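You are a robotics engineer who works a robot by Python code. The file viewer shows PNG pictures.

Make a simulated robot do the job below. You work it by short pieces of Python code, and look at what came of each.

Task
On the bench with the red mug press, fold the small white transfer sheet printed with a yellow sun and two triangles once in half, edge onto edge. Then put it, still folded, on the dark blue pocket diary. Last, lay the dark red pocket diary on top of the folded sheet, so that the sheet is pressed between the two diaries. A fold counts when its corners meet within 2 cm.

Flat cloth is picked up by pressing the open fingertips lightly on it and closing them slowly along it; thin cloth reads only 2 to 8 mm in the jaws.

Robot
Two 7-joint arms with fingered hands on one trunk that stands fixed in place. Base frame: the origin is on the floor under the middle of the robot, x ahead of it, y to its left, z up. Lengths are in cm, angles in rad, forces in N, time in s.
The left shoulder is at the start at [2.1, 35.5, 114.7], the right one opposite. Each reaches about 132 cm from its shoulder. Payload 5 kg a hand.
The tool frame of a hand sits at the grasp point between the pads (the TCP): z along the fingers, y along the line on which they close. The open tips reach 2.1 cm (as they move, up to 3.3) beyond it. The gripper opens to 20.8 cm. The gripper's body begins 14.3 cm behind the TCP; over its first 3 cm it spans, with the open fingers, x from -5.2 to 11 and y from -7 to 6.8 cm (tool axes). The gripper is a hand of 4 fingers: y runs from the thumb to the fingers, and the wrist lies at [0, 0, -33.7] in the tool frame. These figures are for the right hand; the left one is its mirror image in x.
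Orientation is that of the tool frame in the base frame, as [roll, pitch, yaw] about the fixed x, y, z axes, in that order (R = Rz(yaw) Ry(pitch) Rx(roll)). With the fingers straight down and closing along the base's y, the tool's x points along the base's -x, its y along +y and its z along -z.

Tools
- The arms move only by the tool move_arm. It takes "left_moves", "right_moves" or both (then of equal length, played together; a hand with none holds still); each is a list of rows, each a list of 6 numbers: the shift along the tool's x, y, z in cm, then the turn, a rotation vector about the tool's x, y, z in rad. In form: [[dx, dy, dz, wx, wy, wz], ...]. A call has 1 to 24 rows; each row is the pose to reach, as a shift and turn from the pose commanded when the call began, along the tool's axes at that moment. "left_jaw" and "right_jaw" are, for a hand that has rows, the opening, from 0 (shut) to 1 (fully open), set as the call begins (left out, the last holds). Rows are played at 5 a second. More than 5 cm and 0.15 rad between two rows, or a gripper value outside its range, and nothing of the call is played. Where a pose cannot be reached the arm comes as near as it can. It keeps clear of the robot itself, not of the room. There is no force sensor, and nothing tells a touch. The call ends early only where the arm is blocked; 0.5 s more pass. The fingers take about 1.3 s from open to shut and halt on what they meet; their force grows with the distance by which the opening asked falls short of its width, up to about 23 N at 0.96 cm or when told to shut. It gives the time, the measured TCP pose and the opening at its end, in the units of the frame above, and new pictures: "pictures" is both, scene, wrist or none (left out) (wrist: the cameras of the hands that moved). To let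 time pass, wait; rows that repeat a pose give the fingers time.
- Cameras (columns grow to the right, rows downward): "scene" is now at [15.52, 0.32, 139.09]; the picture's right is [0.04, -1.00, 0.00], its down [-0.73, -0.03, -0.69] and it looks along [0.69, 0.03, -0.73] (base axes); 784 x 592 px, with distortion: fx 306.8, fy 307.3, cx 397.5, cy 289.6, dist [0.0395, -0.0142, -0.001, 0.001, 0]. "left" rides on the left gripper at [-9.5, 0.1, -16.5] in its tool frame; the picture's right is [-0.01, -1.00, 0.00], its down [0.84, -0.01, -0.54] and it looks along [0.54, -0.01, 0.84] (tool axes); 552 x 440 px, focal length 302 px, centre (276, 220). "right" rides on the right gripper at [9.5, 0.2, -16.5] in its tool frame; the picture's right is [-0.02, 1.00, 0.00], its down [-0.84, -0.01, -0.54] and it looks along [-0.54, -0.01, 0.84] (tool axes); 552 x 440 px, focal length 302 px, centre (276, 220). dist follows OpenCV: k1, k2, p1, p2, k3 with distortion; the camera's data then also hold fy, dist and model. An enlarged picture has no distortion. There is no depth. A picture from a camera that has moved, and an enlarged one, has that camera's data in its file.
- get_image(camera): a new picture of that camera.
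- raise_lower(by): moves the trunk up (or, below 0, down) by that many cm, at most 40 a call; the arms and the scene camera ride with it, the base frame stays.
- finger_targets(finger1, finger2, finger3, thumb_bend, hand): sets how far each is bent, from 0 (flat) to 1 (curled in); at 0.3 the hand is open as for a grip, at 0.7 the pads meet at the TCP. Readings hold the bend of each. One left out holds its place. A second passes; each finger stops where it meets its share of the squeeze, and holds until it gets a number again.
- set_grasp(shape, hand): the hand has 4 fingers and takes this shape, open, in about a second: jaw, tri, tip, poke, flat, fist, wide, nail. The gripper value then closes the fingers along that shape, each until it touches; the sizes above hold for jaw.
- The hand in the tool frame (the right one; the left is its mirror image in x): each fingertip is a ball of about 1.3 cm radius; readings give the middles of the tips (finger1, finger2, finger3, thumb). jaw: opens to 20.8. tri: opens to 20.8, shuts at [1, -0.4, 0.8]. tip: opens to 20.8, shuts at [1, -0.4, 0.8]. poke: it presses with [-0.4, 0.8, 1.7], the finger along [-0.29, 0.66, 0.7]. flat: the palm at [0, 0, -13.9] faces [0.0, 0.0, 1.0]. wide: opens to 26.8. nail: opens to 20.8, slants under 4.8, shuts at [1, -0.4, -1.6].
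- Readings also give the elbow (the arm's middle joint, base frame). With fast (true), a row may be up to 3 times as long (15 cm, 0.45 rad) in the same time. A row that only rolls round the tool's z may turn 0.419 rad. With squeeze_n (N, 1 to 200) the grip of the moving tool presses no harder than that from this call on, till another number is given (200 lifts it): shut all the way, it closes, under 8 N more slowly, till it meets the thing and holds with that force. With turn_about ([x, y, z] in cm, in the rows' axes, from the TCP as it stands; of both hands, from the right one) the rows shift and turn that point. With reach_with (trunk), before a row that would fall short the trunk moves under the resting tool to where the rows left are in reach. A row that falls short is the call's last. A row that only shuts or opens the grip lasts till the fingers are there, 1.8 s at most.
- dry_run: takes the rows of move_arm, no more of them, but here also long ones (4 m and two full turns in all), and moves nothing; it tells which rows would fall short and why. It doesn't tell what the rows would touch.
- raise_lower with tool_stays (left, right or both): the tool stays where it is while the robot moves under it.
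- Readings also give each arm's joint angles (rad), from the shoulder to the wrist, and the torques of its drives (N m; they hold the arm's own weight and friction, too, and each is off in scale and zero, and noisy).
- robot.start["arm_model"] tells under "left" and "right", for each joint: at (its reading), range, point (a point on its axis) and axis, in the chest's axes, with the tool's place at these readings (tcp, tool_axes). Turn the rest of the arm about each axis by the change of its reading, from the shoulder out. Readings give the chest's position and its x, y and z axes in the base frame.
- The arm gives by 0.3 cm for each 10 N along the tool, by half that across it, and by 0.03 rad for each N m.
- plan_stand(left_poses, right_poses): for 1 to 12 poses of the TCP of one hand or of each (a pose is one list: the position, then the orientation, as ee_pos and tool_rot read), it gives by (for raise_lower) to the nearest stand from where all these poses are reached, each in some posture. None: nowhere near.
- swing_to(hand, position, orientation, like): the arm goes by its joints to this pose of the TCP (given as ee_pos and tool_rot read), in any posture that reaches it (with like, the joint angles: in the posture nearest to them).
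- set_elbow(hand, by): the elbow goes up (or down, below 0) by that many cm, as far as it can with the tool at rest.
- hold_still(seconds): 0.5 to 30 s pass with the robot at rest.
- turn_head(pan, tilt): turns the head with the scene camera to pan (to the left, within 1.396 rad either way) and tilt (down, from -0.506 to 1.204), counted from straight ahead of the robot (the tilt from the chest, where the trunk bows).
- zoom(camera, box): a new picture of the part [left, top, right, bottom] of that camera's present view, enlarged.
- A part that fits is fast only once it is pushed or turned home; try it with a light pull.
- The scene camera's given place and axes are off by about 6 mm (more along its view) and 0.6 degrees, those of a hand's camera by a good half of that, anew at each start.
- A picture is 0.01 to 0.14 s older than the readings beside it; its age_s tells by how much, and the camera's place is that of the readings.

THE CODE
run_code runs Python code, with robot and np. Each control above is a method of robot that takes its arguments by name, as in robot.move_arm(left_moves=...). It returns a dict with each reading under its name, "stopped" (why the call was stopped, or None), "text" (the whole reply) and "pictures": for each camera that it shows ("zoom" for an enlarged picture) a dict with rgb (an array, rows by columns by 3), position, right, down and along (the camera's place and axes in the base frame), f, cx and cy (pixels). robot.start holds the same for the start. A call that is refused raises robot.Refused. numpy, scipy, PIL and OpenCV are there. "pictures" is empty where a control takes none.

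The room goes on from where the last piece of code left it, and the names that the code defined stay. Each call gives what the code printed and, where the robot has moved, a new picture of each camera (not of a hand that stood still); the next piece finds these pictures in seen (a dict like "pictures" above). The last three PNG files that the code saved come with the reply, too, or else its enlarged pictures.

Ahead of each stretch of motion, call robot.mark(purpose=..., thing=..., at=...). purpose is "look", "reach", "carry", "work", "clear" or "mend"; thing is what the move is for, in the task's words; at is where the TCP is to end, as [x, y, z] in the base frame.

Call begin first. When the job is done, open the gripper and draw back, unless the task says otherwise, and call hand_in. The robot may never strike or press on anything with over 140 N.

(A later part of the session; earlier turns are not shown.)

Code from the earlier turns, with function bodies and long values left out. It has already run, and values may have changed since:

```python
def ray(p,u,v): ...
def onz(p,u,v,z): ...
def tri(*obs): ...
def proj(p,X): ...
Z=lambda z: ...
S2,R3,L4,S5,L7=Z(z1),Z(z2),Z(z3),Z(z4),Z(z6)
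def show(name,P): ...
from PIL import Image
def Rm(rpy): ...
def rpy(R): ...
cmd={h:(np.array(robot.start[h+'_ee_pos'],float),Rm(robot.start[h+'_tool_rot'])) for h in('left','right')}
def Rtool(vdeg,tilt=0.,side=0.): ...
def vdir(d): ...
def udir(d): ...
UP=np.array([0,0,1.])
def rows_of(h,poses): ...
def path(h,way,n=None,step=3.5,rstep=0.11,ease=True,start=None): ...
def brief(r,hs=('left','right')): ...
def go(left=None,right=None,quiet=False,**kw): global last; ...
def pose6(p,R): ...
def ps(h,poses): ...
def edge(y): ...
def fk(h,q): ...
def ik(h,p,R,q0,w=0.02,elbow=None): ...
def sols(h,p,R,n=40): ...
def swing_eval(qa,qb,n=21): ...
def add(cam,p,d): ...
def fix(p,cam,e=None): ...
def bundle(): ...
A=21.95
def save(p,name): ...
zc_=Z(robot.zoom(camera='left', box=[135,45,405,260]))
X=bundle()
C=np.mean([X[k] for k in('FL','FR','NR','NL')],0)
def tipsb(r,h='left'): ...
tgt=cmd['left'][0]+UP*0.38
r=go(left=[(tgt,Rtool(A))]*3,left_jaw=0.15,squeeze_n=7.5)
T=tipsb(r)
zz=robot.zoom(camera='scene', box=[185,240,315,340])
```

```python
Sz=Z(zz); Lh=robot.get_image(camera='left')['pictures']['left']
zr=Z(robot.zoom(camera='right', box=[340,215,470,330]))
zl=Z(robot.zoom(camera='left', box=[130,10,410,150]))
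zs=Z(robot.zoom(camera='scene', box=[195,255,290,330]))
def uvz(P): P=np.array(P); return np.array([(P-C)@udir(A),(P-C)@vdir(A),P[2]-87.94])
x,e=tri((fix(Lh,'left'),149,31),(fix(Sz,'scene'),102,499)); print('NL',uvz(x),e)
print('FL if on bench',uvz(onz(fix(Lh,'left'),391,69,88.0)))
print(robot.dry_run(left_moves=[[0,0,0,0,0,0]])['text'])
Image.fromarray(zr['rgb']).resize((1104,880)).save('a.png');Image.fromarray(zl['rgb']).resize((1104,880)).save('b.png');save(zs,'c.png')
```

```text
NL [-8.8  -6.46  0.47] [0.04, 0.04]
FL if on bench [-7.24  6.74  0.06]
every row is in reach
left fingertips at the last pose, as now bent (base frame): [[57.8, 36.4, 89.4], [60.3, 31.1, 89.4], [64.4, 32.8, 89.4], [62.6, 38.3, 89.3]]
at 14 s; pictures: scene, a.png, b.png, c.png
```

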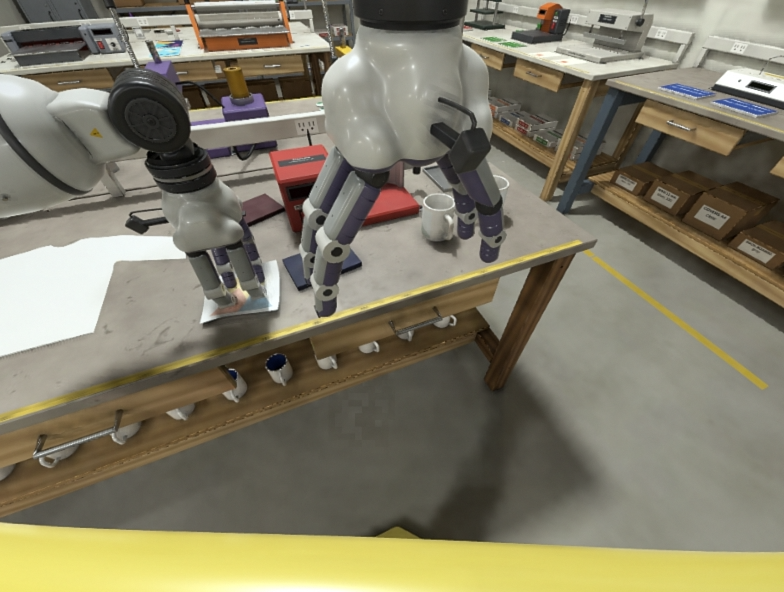

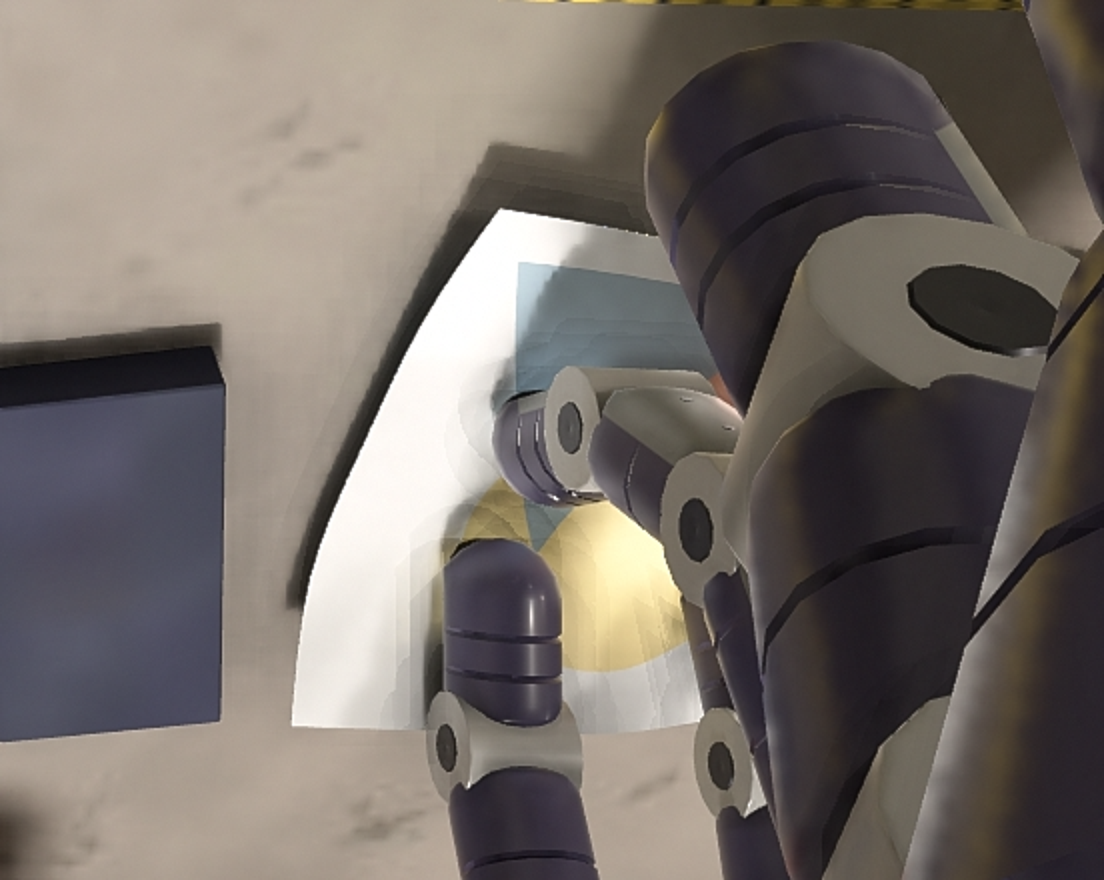

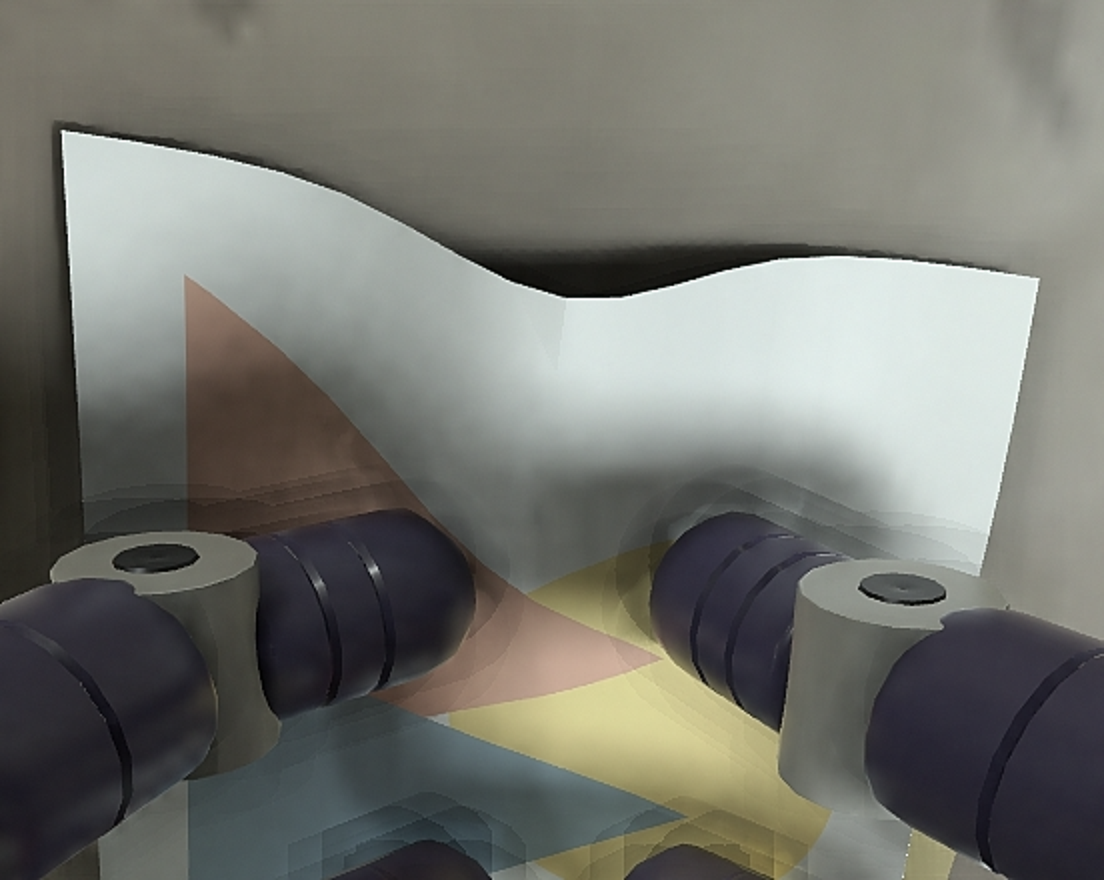

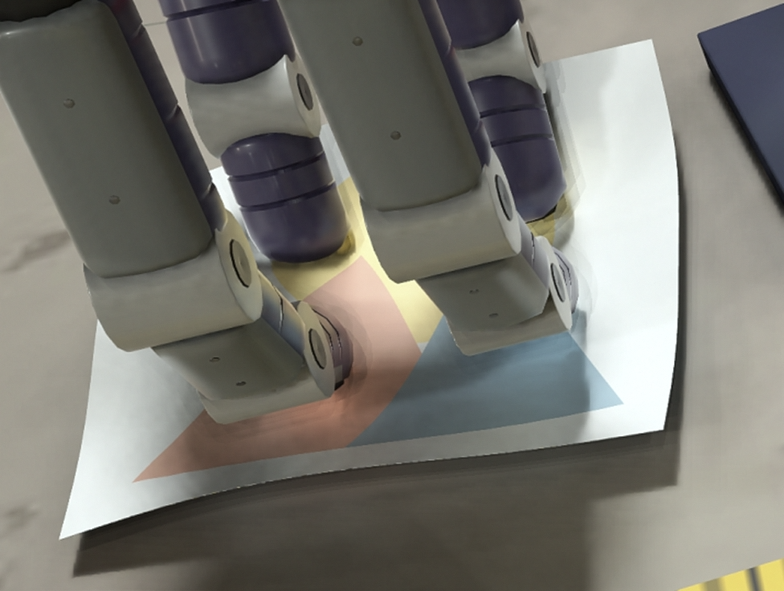

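```python
fl,fs,fr=fix(zl,'left'),fix(zs,'scene'),fix(zr,'right')
for n,o in dict(NL=[(fl,31,65),(fs,60,539)],rc=[(fl,92.5,137.5),(fs,134,481)],ra=[(fl,330,329.5),(fs,361,256)],ba=[(fl,343.5,409),(fr,267.5,276)],NR=[(fs,664,430),(fr,250,104)],FR=[(fs,652,40),(fr,146,362.5)],bc=[(fs,623,403),(fr,258.5,131)],gap=[(fl,222,359),(fs,420,343)]).items():
    x,e=tri(*o); print(n,'was',uvz(X[n]) if n in X else None,'now',uvz(x),e)
print('gap was',uvz(onz(fix(S5,'scene'),390,324,87.97)))
print('FL',uvz(onz(fl,519.5,139,88.1)),'hump',[uvz(onz(fl,290,149,z)) for z in(89,89.5,90)])
```

```text
NL was [-7.5 -7.5 -0. ] now [-8.73 -6.51  0.87] [0.03, 0.03]
rc was [-6.   -6.    0.12] now [-7.05 -5.16  0.89] [0.03, 0.03]
ra was [-1.5   2.22  0.03] now [-1.46  1.7   0.61] [0.02, 0.02]
ba was [1.8  2.97 0.09] now [1.72 2.36 0.32] [0.05, 0.05]
NR was [ 7.48 -7.48 -0.01] now [ 6.07 -8.63  1.51] [0.06, 0.06]
FR was [7.5  7.49 0.02] now [7.4  5.86 2.67] [0.08, 0.08]
bc was [ 6.28 -6.03  0.02] now [ 5.08 -6.93  1.1 ] [0.04, 0.04]
gap was None now [-0.13 -1.96  0.23] [0.01, 0.01]
gap was [ 0.4  -1.77  0.03]
FL [-7.18  6.87  0.16] hump [array([-6.91,  0.28,  1.06]), array([-6.96,  0.28,  1.56]), array([-7.02,  0.27,  2.06])]
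at 14 s; pictures: none, as the robot has not moved
```

```python
a=Z(robot.zoom(camera='scene', box=[295,235,365,325]))
b=Z(robot.zoom(camera='scene', box=[445,195,525,275]))
c=Z(robot.zoom(camera='scene', box=[205,255,285,315]))
```

```text
at 14 s; pictures: 149_zoom.png, 150_zoom.png, 151_zoom.png
```

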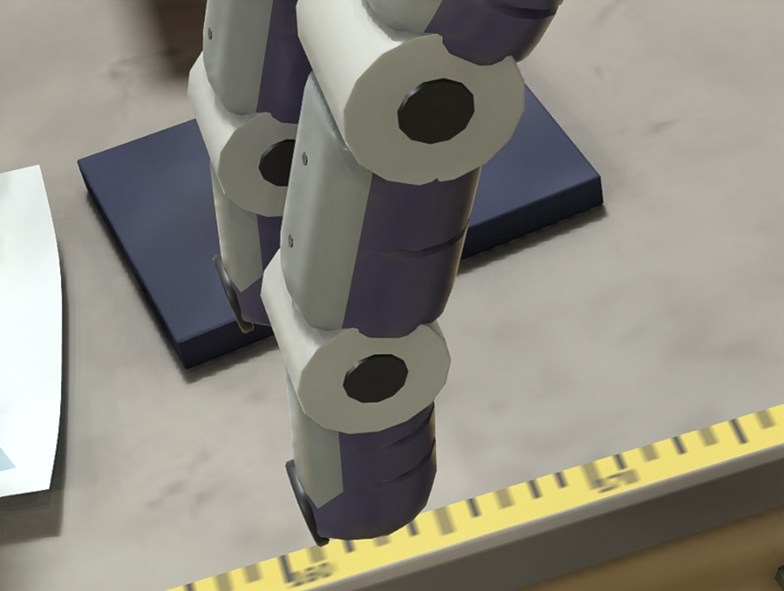

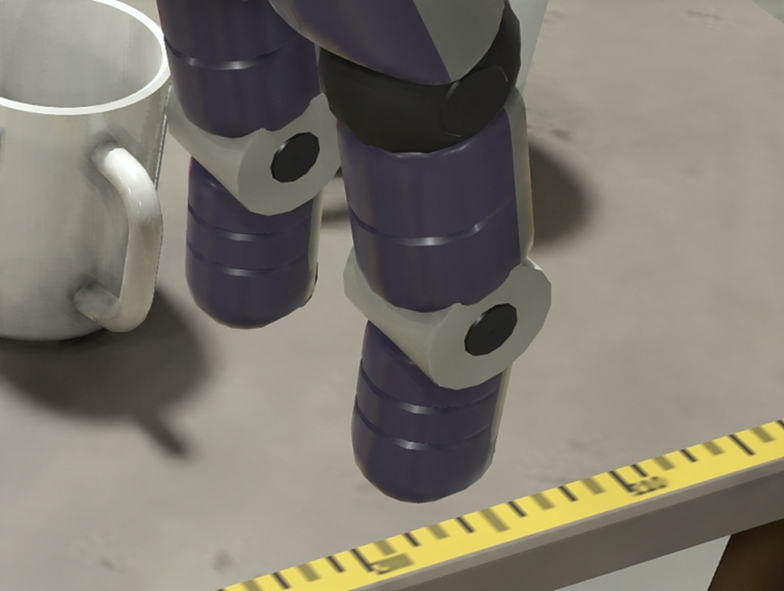

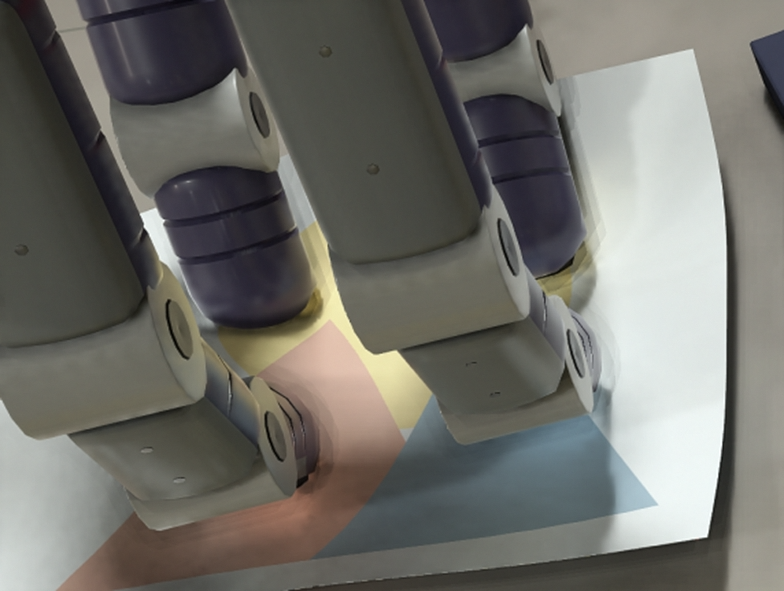

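```python
tgt=cmd['left'][0]+UP*1.6
robot.mark(purpose='mend',thing='small white transfer sheet',at=[float(x) for x in tgt])
r=go(left=path('left',[(tgt,Rtool(A))],n=3),quiet=True)
a=Z(robot.zoom(camera='left', box=[120,20,430,290]))
save(a,'a.png')
brief(r,['left'])
```

```text
t 15.6 stopped None
left pos [61.25 34.66 91.74] err [0.02 0.02 0.06] rerr [-5.  4. -5.] open 2.98 bend [0.64, 0.64, 0.64, 0.64]
  tips [[-2.89, 2.81, 0.82], [2.93, 2.77, 0.91], [2.96, -2.83, 0.87], [-2.89, -2.77, 0.94]] 
  tips base [[57.55, 36.27, 90.92], [59.79, 30.9, 90.85], [64.99, 32.99, 90.87], [62.72, 38.38, 90.78]]
  q [1.705, 0.92, -1.503, 1.974, -1.426, 1.695, 1.454] tq [55.97, -5.31, 30.39, -1.46, -0.25, 0.25, -0.03] elbow [35.81, 73.76, 119.02]
at 16 s; pictures: scene, left, a.png
```

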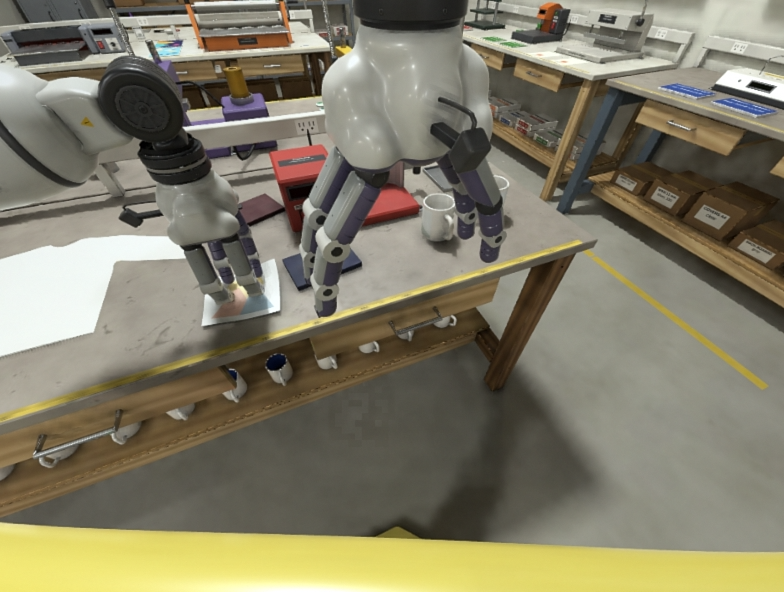

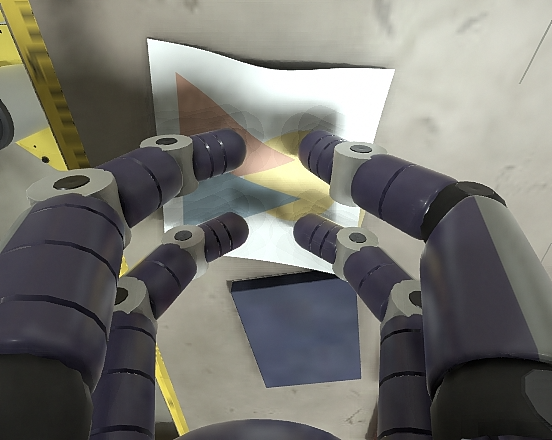

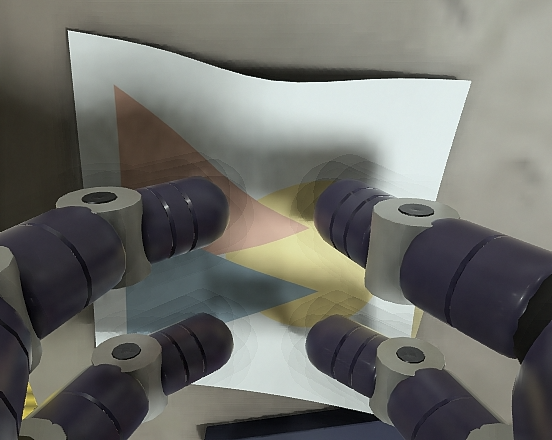

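```python
zl=a
zr=Z(robot.zoom(camera='right', box=[340,215,470,330]))
zs=Z(robot.zoom(camera='scene', box=[192,250,298,332]))
Image.fromarray(zr['rgb']).resize((1104,880)).save('a.png');Image.fromarray(zl['rgb']).resize((1104,880)).save('b.png');save(zs,'c.png')
```

```text
at 16 s; pictures: a.png, b.png, c.png
```

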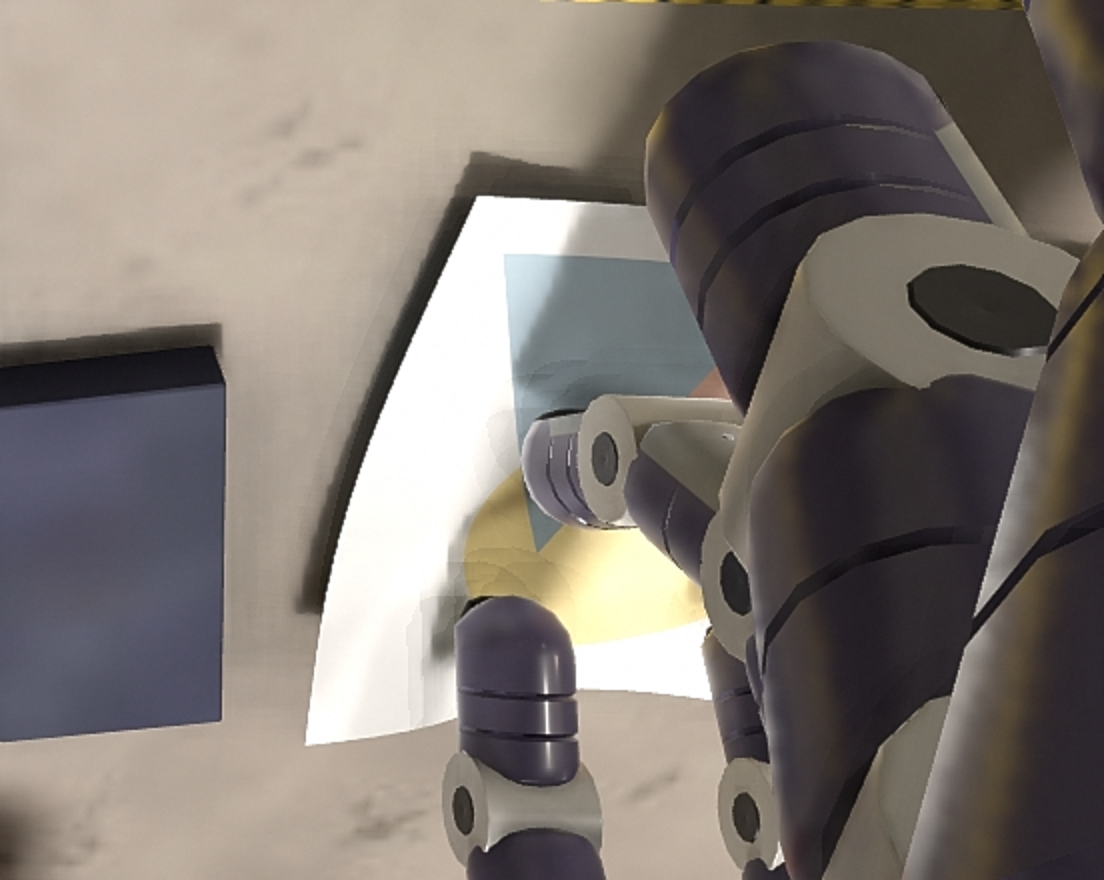

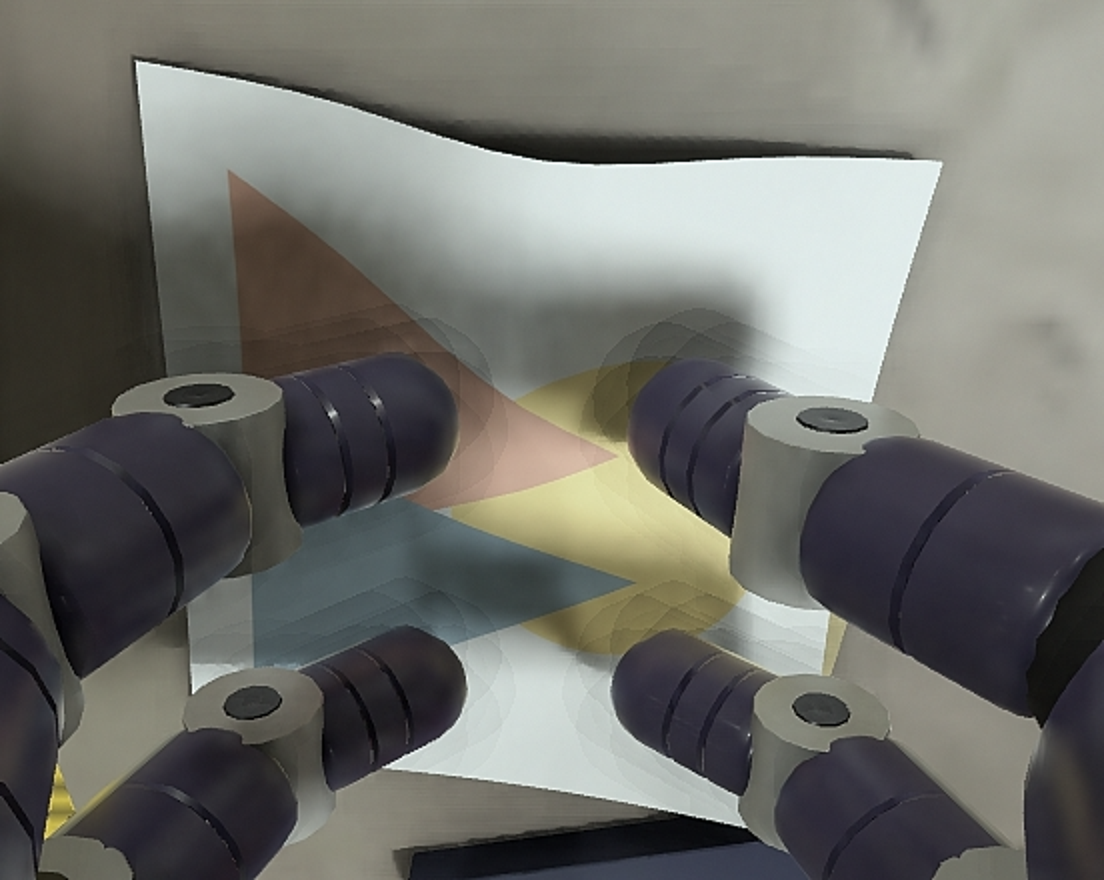

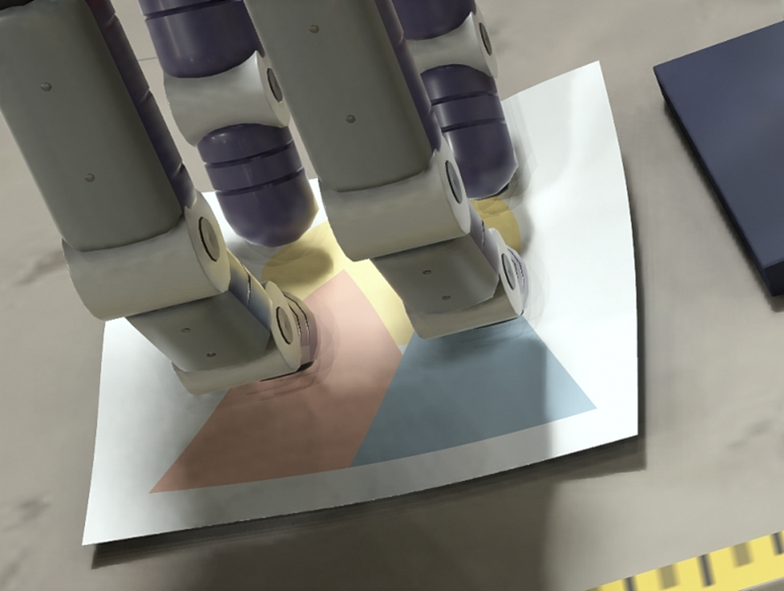

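```python
fl,fs,fr=fix(zl,'left'),fix(zs,'scene'),fix(zr,'right')
M={}
for n,o in dict(NL=[(fl,68,30),(fs,82,545)],rc=[(fl,114.5,85),(fs,149,492)],ra=[(fl,309,227.5),(fs,344,269)],ba=[(fl,318,291),(fr,268.5,276)],NR=[(fs,638,435),(fr,238,98)],FR=[(fs,599,61),(fr,152.5,372.5)],bc=[(fs,597,407),(fr,252,127)],gap=[(fl,222,255.5),(fs,402,348)]).items():
    x,e=tri(*o); M[n]=x; print(n,'was',uvz(X[n]) if n in X else None,'now',uvz(x),e)
print('FL',[uvz(onz(fl,471,80.5,z)) for z in (88.1,88.5,89)])
print('NR-FR',np.linalg.norm(M['NR']-M['FR']),'NL-NR',np.linalg.norm(M['NR']-M['NL']))
print('left edge',[uvz(onz(fl,280,81,z)) for z in (88.5,89,89.5)])
```

```text
NL was [-7.5 -7.5 -0. ] now [-8.46 -7.01  0.67] [0.0, 0.0]
rc was [-6.   -6.    0.12] now [-6.78 -5.68  0.71] [0.0, 0.0]
ra was [-1.5   2.22  0.03] now [-1.48  1.63  0.72] [0.0, 0.0]
ba was [1.8  2.97 0.09] now [1.65 2.23 0.54] [0.02, 0.02]
NR was [ 7.48 -7.48 -0.01] now [ 6.37 -8.57  1.13] [0.1, 0.1]
FR was [7.5  7.49 0.02] now [7.14 5.97 3.24] [0.14, 0.14]
bc was [ 6.28 -6.03  0.02] now [ 5.38 -7.12  1.17] [0.1, 0.1]
gap was None now [ 0.   -2.12  0.43] [0.0, 0.0]
FL [array([-7.08,  7.36,  0.16]), array([-7.12,  7.22,  0.56]), array([-7.17,  7.04,  1.06])]
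NR-FR 14.711019331747618 NL-NR 14.916379460232054
left edge [array([-6.99,  0.31,  0.56]), array([-7.04,  0.31,  1.06]), array([-7.1 ,  0.3 ,  1.56])]
at 16 s; pictures: none, as the robot has not moved
```

```python
A2=A-5
C2=C+udir(A)*0.4+vdir(A)*(-0.6)
tgt=np.array([C2[0],C2[1],93.4])
robot.mark(purpose='reach',thing='small white transfer sheet',at=[float(x) for x in tgt])
r=go(left=path('left',[(tgt,Rtool(A2))],n=5),left_jaw=0.66,squeeze_n=200)
zl=Z(robot.zoom(camera='left', box=[130,40,420,290]))
zr=Z(robot.zoom(camera='right', box=[340,215,470,330]))
zs=Z(robot.zoom(camera='scene', box=[192,250,298,332]))
Image.fromarray(zr['rgb']).resize((1104,880)).save('a.png');Image.fromarray(zl['rgb']).resize((1104,880)).save('b.png');save(zs,'c.png')
```

```text
t 17.1 stopped None
left pos [61.05 34.02 93.27] err [ 0.13 -0.07 -0.13] rerr [-1.  3. -4.] open 13.41 bend [0.44, 0.44, 0.44, 0.45]
  tips [[-2.86, 8.16, 0.65], [2.91, 8.07, 0.92], [2.96, -8.13, 0.9], [-2.91, -8.14, 0.76]] 
  tips base [[52.41, 34.34, 92.62], [54.2, 28.85, 92.36], [69.69, 33.59, 92.37], [67.97, 39.2, 92.5]]
  q [1.717, 0.909, -1.484, 1.976, -1.408, 1.716, 1.382] tq [56.11, -6.35, 29.56, -0.88, -0.33, 0.5, 0.01] elbow [35.59, 73.49, 119.79]
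at 17 s; pictures: scene, left, a.png, b.png, c.png
```

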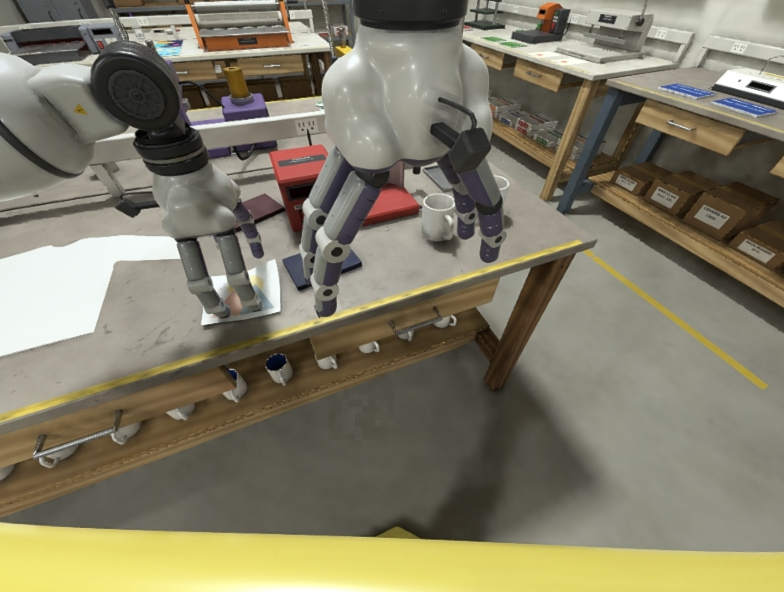

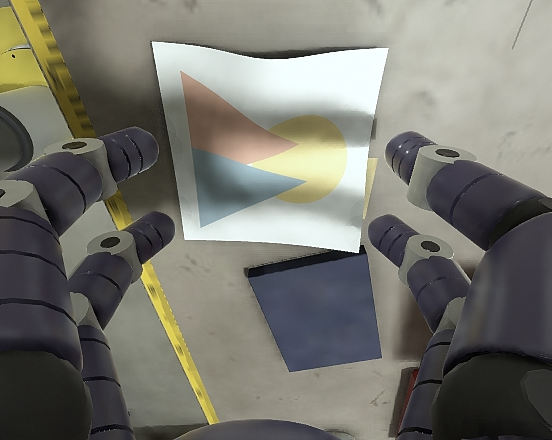

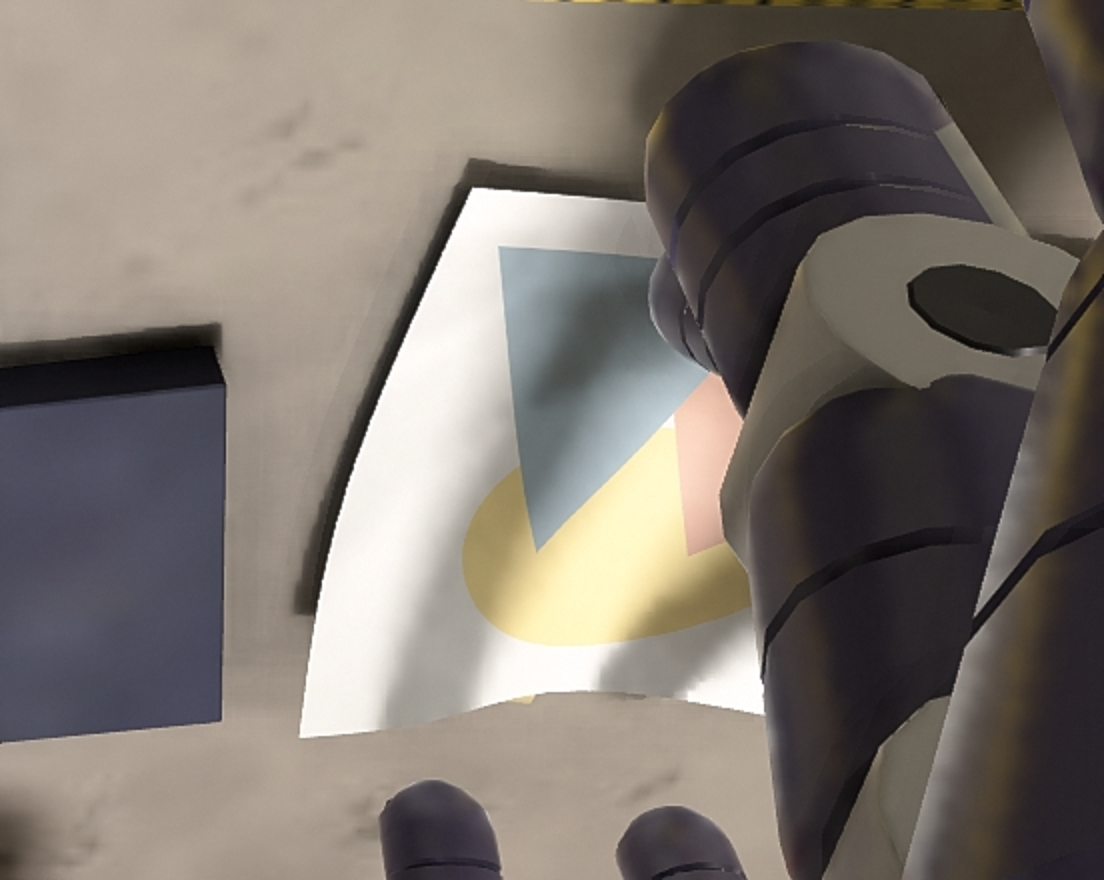

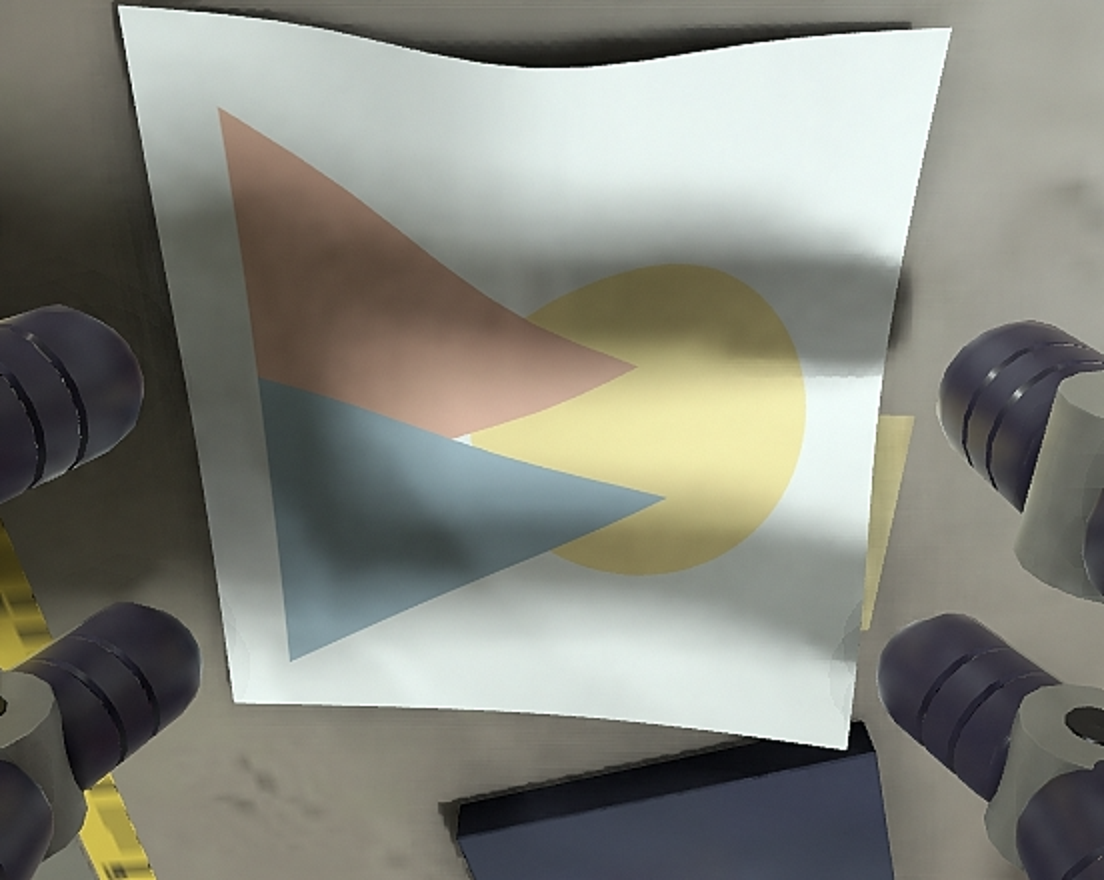

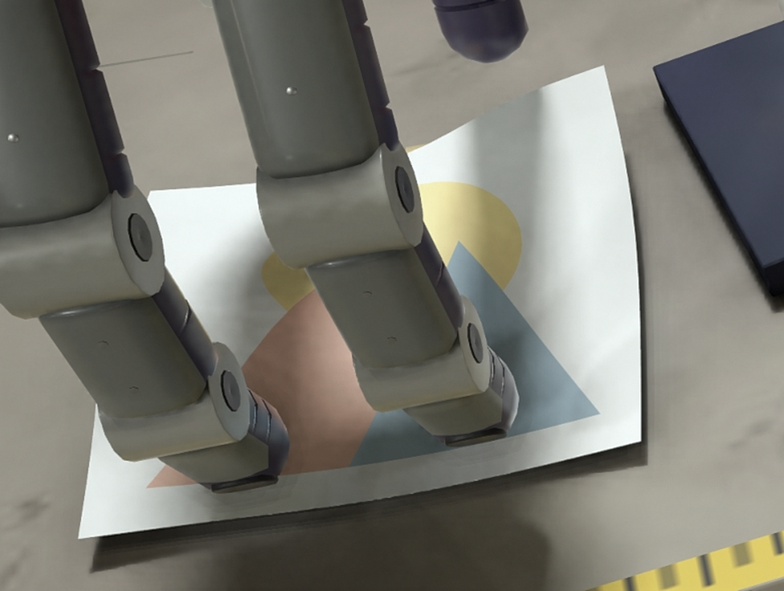

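```python
fl,fs,fr=fix(zl,'left'),fix(zs,'scene'),fix(zr,'right')
def uvz2(P): P=np.array(P); return np.array([(P-C2)@udir(A2),(P-C2)@vdir(A2),P[2]-87.94])
for n,o in dict(NL=[(fl,59.5,2.5),(fs,79,539)],FL=[(fl,475.5,14),(fs,151,191)],rc=[(fl,109,53),(fs,147,488)],ra=[(fl,318.5,183.5),(fr,344.5,278)],ba=[(fl,333,249),(fr,268.5,276),(fs,458,241)],NR=[(fl,117,351),(fs,641,441),(fr,236,94)],FR=[(fl,423.5,375),(fs,604,66),(fr,150,369)],bc=[(fl,145,330.5),(fs,600,413),(fr,249,123)],gap=[(fl,232,220),(fr,335,212)]).items():
    x,e=tri(*o); M[n]=x; print(n,uvz2(x),e)
def dense(poly,n=200):
    poly=np.array(poly,float); s=np.r_[0,np.cumsum(np.linalg.norm(np.diff(poly,axis=0),axis=1))]; t=np.linspace(0,s[-1],n)
    return np.c_[np.interp(t,s,poly[:,0]),np.interp(t,s,poly[:,1])]
def curve3(pa,pts,pb,poly):
    D=dense(poly); out=[]
    for uv in pts:
        rs=[tri((pa,*uv),(pb,*w)) for w in D]
        o,d=ray(pa,*uv)
        errs=[np.linalg.norm(np.cross(x-o,d)) for x,_ in rs]
        out.append(rs[int(np.argmin(errs))][0])
    return np.array(out)
nearL=np.array([(119,5),(140,130),(163,260),(187,400),(208,520),(222,610),(234,702)])/2
farL=np.array([(951,28),(925,165),(900,290),(880,390),(873,500),(864,610),(847,750)])/2
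print('near');[print(uvz2(x)) for x in curve3(fs,[(150,530),(230,520),(300,512),(400,496),(470,481),(560,461)],fl,nearL)]
print('far (scene)');[print(uvz2(x)) for x in curve3(fs,[(200,188),(255,184),(425,145),(470,121),(510,99),(560,80)],fl,farL)]
print('far (right)');[print(uvz2(x)) for x in curve3(fr,np.array([(380,730),(450,716),(510,702),(580,691),(660,697),(750,713)])/2,fl,farL)]
print(robot.dry_run(left_moves=[[0,0,0,0,0,0]])['text'])
```

```text
NL [-8.21 -7.21  0.99] [0.02, 0.02]
FL [-8.15  7.05  0.94] [0.01, 0.01]
rc [-6.67 -5.77  0.96] [0.03, 0.03]
ra [-2.13  1.98  1.13] [0.01, 0.01]
ba [1.07 2.86 0.45] [0.01, 0.12, 0.12]
NR [ 6.63 -7.42  0.83] [0.03, 0.1, 0.1]
FR [6.18 7.21 2.93] [0.03, 0.14, 0.16]
bc [ 5.46 -5.93  0.72] [0.03, 0.09, 0.09]
gap [-0.34 -1.56  0.74] [0.02, 0.02]
near
[-6.42 -7.27  0.87]
[-4.4  -7.33  0.71]
[-2.6  -7.39  0.55]
[ 0.02 -7.43  0.43]
[ 1.93 -7.42  0.48]
[ 4.41 -7.43  0.57]
far (scene)
[-6.83  7.15  0.64]
[-5.3   7.25  0.34]
[0.06 7.28 0.73]
[1.67 7.28 1.4 ]
[3.12 7.22 2.08]
[4.8  7.21 2.51]
far (right)
[4.13 7.09 2.75]
[2.13 7.14 2.03]
[0.37 7.14 1.36]
[-1.61  7.06  0.83]
[-3.76  7.12  0.69]
[-5.92  7.02  1.02]
every row is in reach
left fingertips at the last pose, as now bent (base frame): [[52.3, 34.5, 92.6], [54.0, 29.0, 92.5], [69.5, 33.7, 92.5], [67.8, 39.2, 92.6]]
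at 17 s; pictures: scene
```

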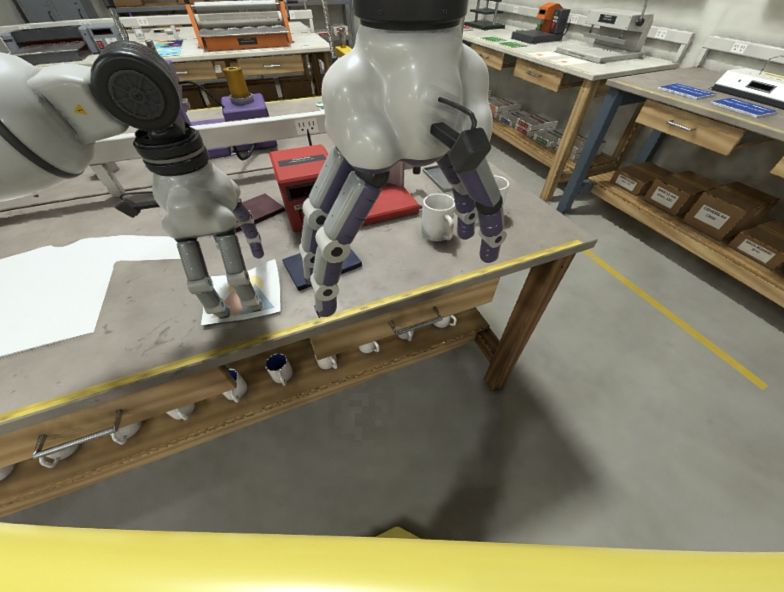

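```python
pc=C2+vdir(A2)*(-0.1)-np.array([0.08,-0.03,0])
tgt=np.array([pc[0],pc[1],90.15])
robot.mark(purpose='reach',thing='small white transfer sheet',at=[float(x) for x in tgt])
r=go(left=path('left',[(tgt,Rtool(A2))],n=6),left_jaw=0.635)
T=tipsb(r); print('u,v,z of tips',np.array([uvz2(t-UP*1.3) for t in T]))
def look(lb=[110,20,440,300],rb=[340,215,470,330],sb=[192,250,298,332]):
    global zl,zr,zs,fl,fs,fr
    zl=Z(robot.zoom(camera='left', box=lb)); zr=Z(robot.zoom(camera='right', box=rb)); zs=Z(robot.zoom(camera='scene', box=sb))
    fl,fs,fr=fix(zl,'left'),fix(zs,'scene'),fix(zr,'right')
    Image.fromarray(zr['rgb']).resize((1104,880)).save('a.png');Image.fromarray(zl['rgb']).resize((1104,880)).save('b.png');save(zs,'c.png')
look()
```

```text
t 18.9 stopped None
left pos [60.81 33.94 90.42] err [ 0.07 -0.15  0.27] rerr [-2.  3. -4.] open 13.17 bend [0.45, 0.45, 0.44, 0.45]
  tips [[-2.88, 7.79, 0.76], [2.96, 7.9, 0.76], [2.9, -8.02, 0.88], [-2.89, -7.91, 0.81]] 
  tips base [[52.52, 34.39, 89.66], [54.14, 28.78, 89.68], [69.33, 33.53, 89.54], [67.51, 39.03, 89.59]]
  q [1.677, 0.916, -1.499, 1.993, -1.447, 1.682, 1.388] tq [50.79, -4.75, 24.58, 1.04, -0.42, 1.01, -0.04] elbow [35.87, 73.78, 118.06]
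u,v,z of tips [[-2.74 -7.95  0.42]
 [ 3.11 -8.04  0.44]
 [ 2.98  7.88  0.3 ]
 [-2.81  7.75  0.35]]
at 19 s; pictures: scene, left, a.png, b.png, c.png
```

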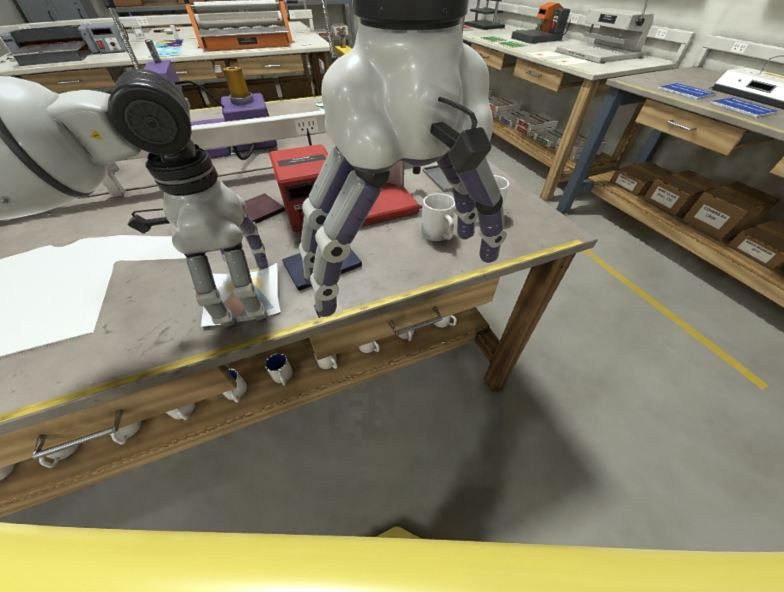

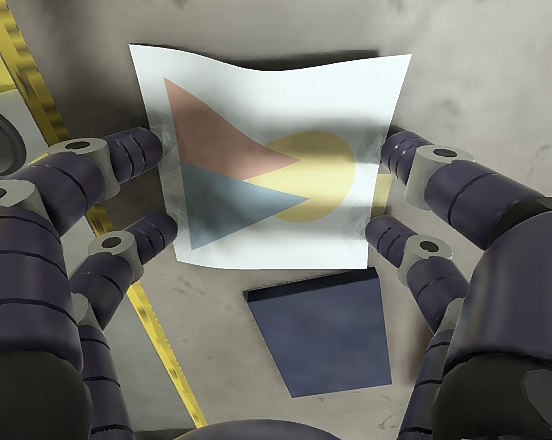

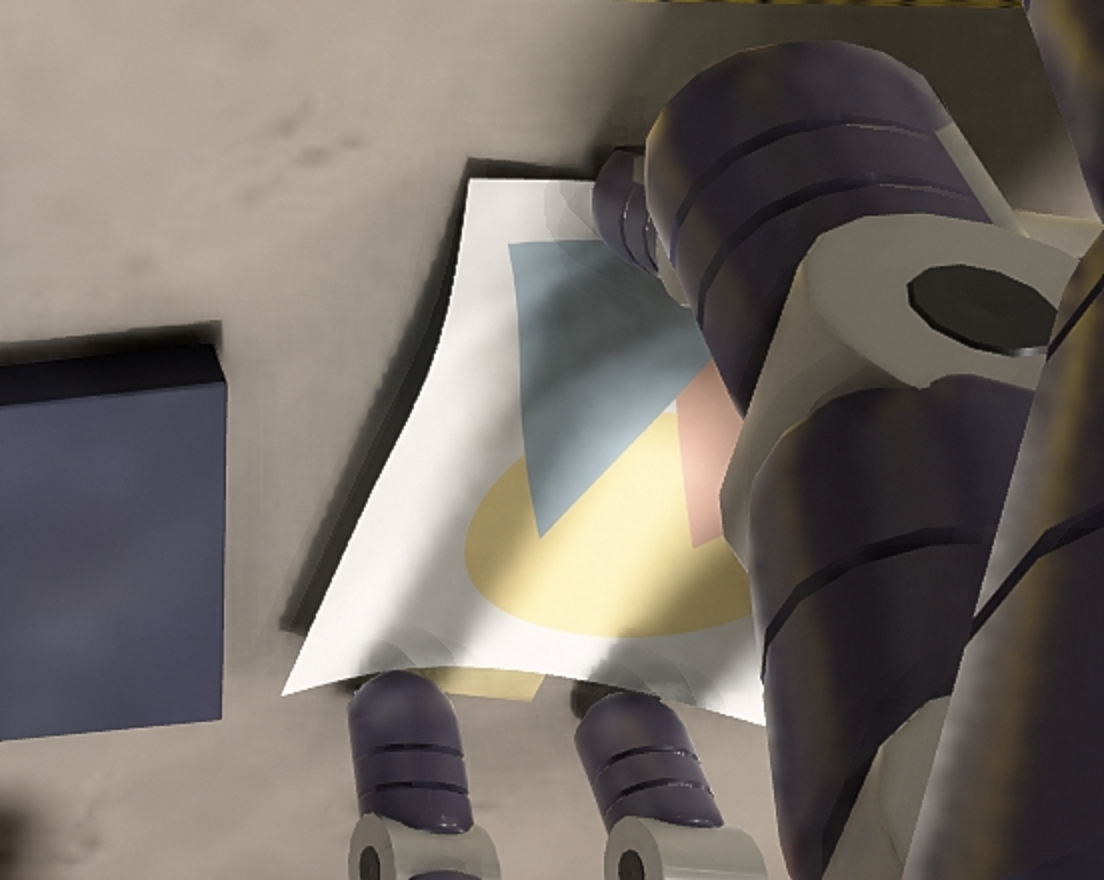

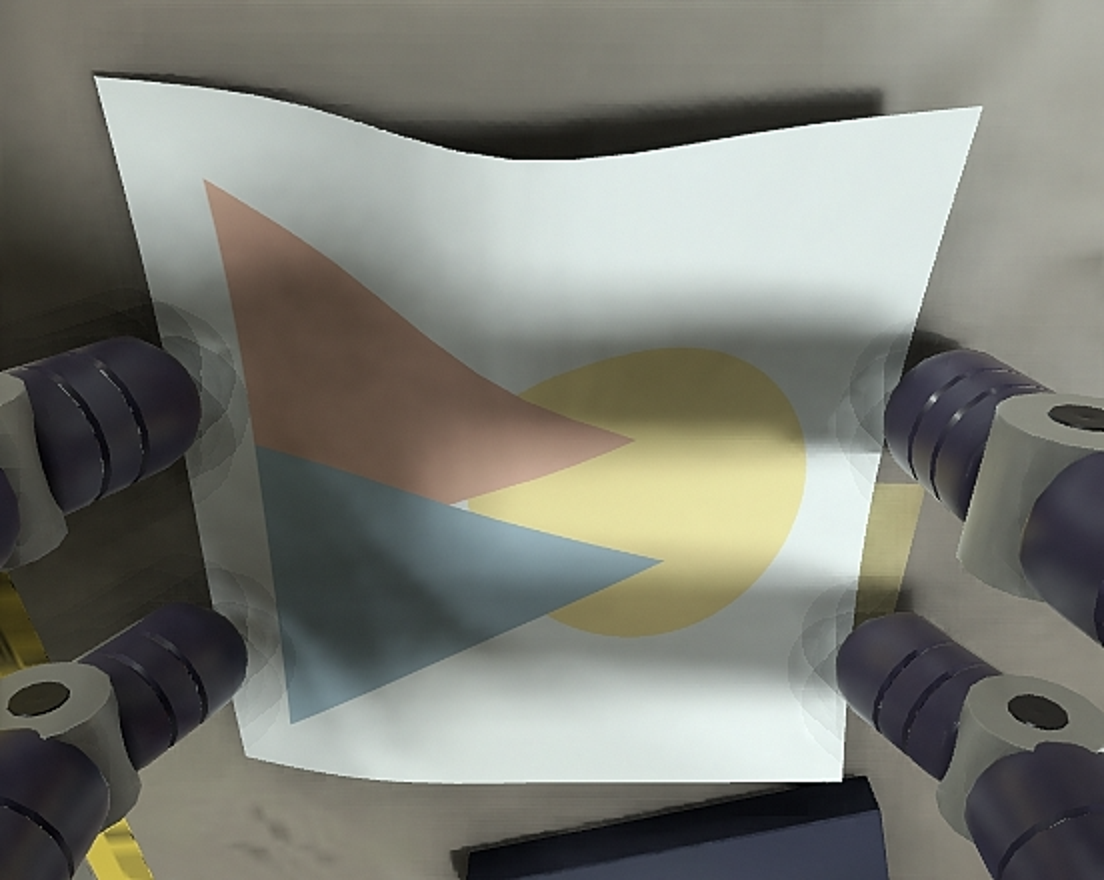

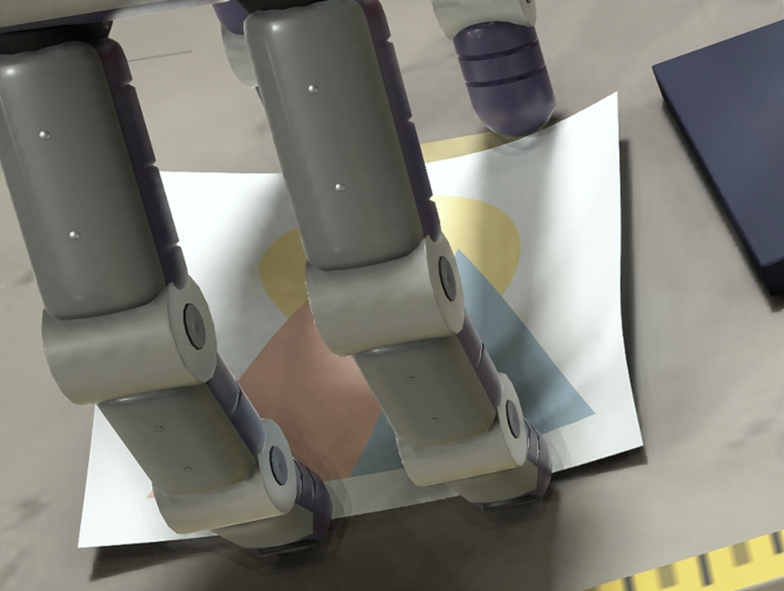

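```python
for n,o in dict(NL=[(fl,47,37.5),(fs,78,547)],rc=[(fl,102,90),(fs,146,497)],ra=[(fl,318,220),(fr,346.5,274)],ba=[(fl,332,280.5),(fr,270.5,270),(fs,459,248)],NR=[(fl,122.5,378),(fs,642,446),(fr,235,89)],FR=[(fl,421,391),(fs,617,92),(fr,140.5,347.5)],bc=[(fl,145.5,361.5),(fs,595,413),(fr,254.5,122)],gap=[(fl,231,252),(fr,336,204)]).items():
    x,e=tri(*o); M[n]=x; print(n,uvz2(x),e)
farL=np.array([(982,106),(950,215),(915,330),(885,430),(866,520),(857,620),(848,700),(842,782)])/2
print('far (scene)');[print(uvz2(x)) for x in curve3(fs,[(165,172),(220,173),(265,173),(428,162),(470,154),(510,143),(560,121)],fl,farL)]
print('far (right)');[print(uvz2(x)) for x in curve3(fr,np.array([(340,680),(430,667),(490,668),(550,673),(610,683),(690,703),(760,723)])/2,fl,farL)]
rightL=np.array([(245,756),(300,770),(360,779),(440,783),(600,782),(842,782)])/2
print('right');[print(uvz2(x)) for x in curve3(fs,[(634,400),(625,330),(620,270),(620,200),(619,140)],fl,rightL)]
```

```text
NL [-8.17 -7.5   0.96] [0.01, 0.01]
rc [-6.64 -6.02  0.86] [0.01, 0.01]
ra [-2.13  1.79  1.17] [0.01, 0.01]
ba [1.05 2.67 0.32] [0.02, 0.16, 0.17]
NR [ 6.64 -7.45  0.63] [0.0, 0.1, 0.1]
FR [6.29 7.29 1.68] [0.02, 0.14, 0.15]
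bc [ 5.37 -6.07  0.89] [0.02, 0.12, 0.12]
gap [-0.38 -1.76  0.54] [0.01, 0.01]
far (scene)
[-7.34  6.82  1.75]
[-5.92  6.91  1.27]
[-4.7   6.93  0.94]
[-0.01  7.06  0.13]
[1.26 7.24 0.02]
[2.53 7.37 0.08]
[4.3  7.34 0.68]
far (right)
[4.66 7.19 1.29]
[2.14 7.17 0.56]
[0.64 7.01 0.53]
[-0.82  6.86  0.64]
[-2.25  6.78  0.85]
[-4.16  6.77  1.24]
[-5.73  6.71  1.72]
right
[ 6.62 -6.16  1.08]
[ 6.53 -3.73  1.57]
[ 6.43 -1.31  1.71]
[6.43 1.9  1.62]
[6.4  4.83 1.57]
at 19 s; pictures: none, as the robot has not moved
```

```python
tgt=cmd['left'][0]+UP*0.1
robot.mark(purpose='work',thing='small white transfer sheet',at=[float(x) for x in tgt])
r=go(left=[(tgt,Rtool(A2))]*3,left_jaw=0.51,squeeze_n=7.5)
T=tipsb(r); print('u,v,z of tips',np.array([uvz2(t-UP*1.3) for t in T]))
look()
```

```text
t 20.1 stopped None
left pos [60.72 33.96 90.33] err [-0.02 -0.13  0.08] rerr [-1.  3. -6.] open 9.72 bend [0.52, 0.52, 0.52, 0.51]
  tips [[-2.93, 5.9, 0.77], [2.9, 6.02, 0.76], [2.89, -5.98, 0.81], [-2.89, -6.2, 0.8]] 
  tips base [[54.22, 35.0, 89.55], [55.83, 29.4, 89.58], [67.29, 32.98, 89.53], [65.78, 38.56, 89.52]]
  q [1.681, 0.918, -1.497, 1.995, -1.445, 1.684, 1.388] tq [53.39, -5.32, 28.44, 0.28, -0.14, 0.36, -0.07] elbow [35.81, 73.93, 118.11]
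u,v,z of tips [[-2.83 -6.15  0.31]
 [ 3.   -6.23  0.34]
 [ 2.92  5.77  0.29]
 [-2.86  5.95  0.28]]
at 20 s; pictures: scene, left, a.png, b.png, c.png
```

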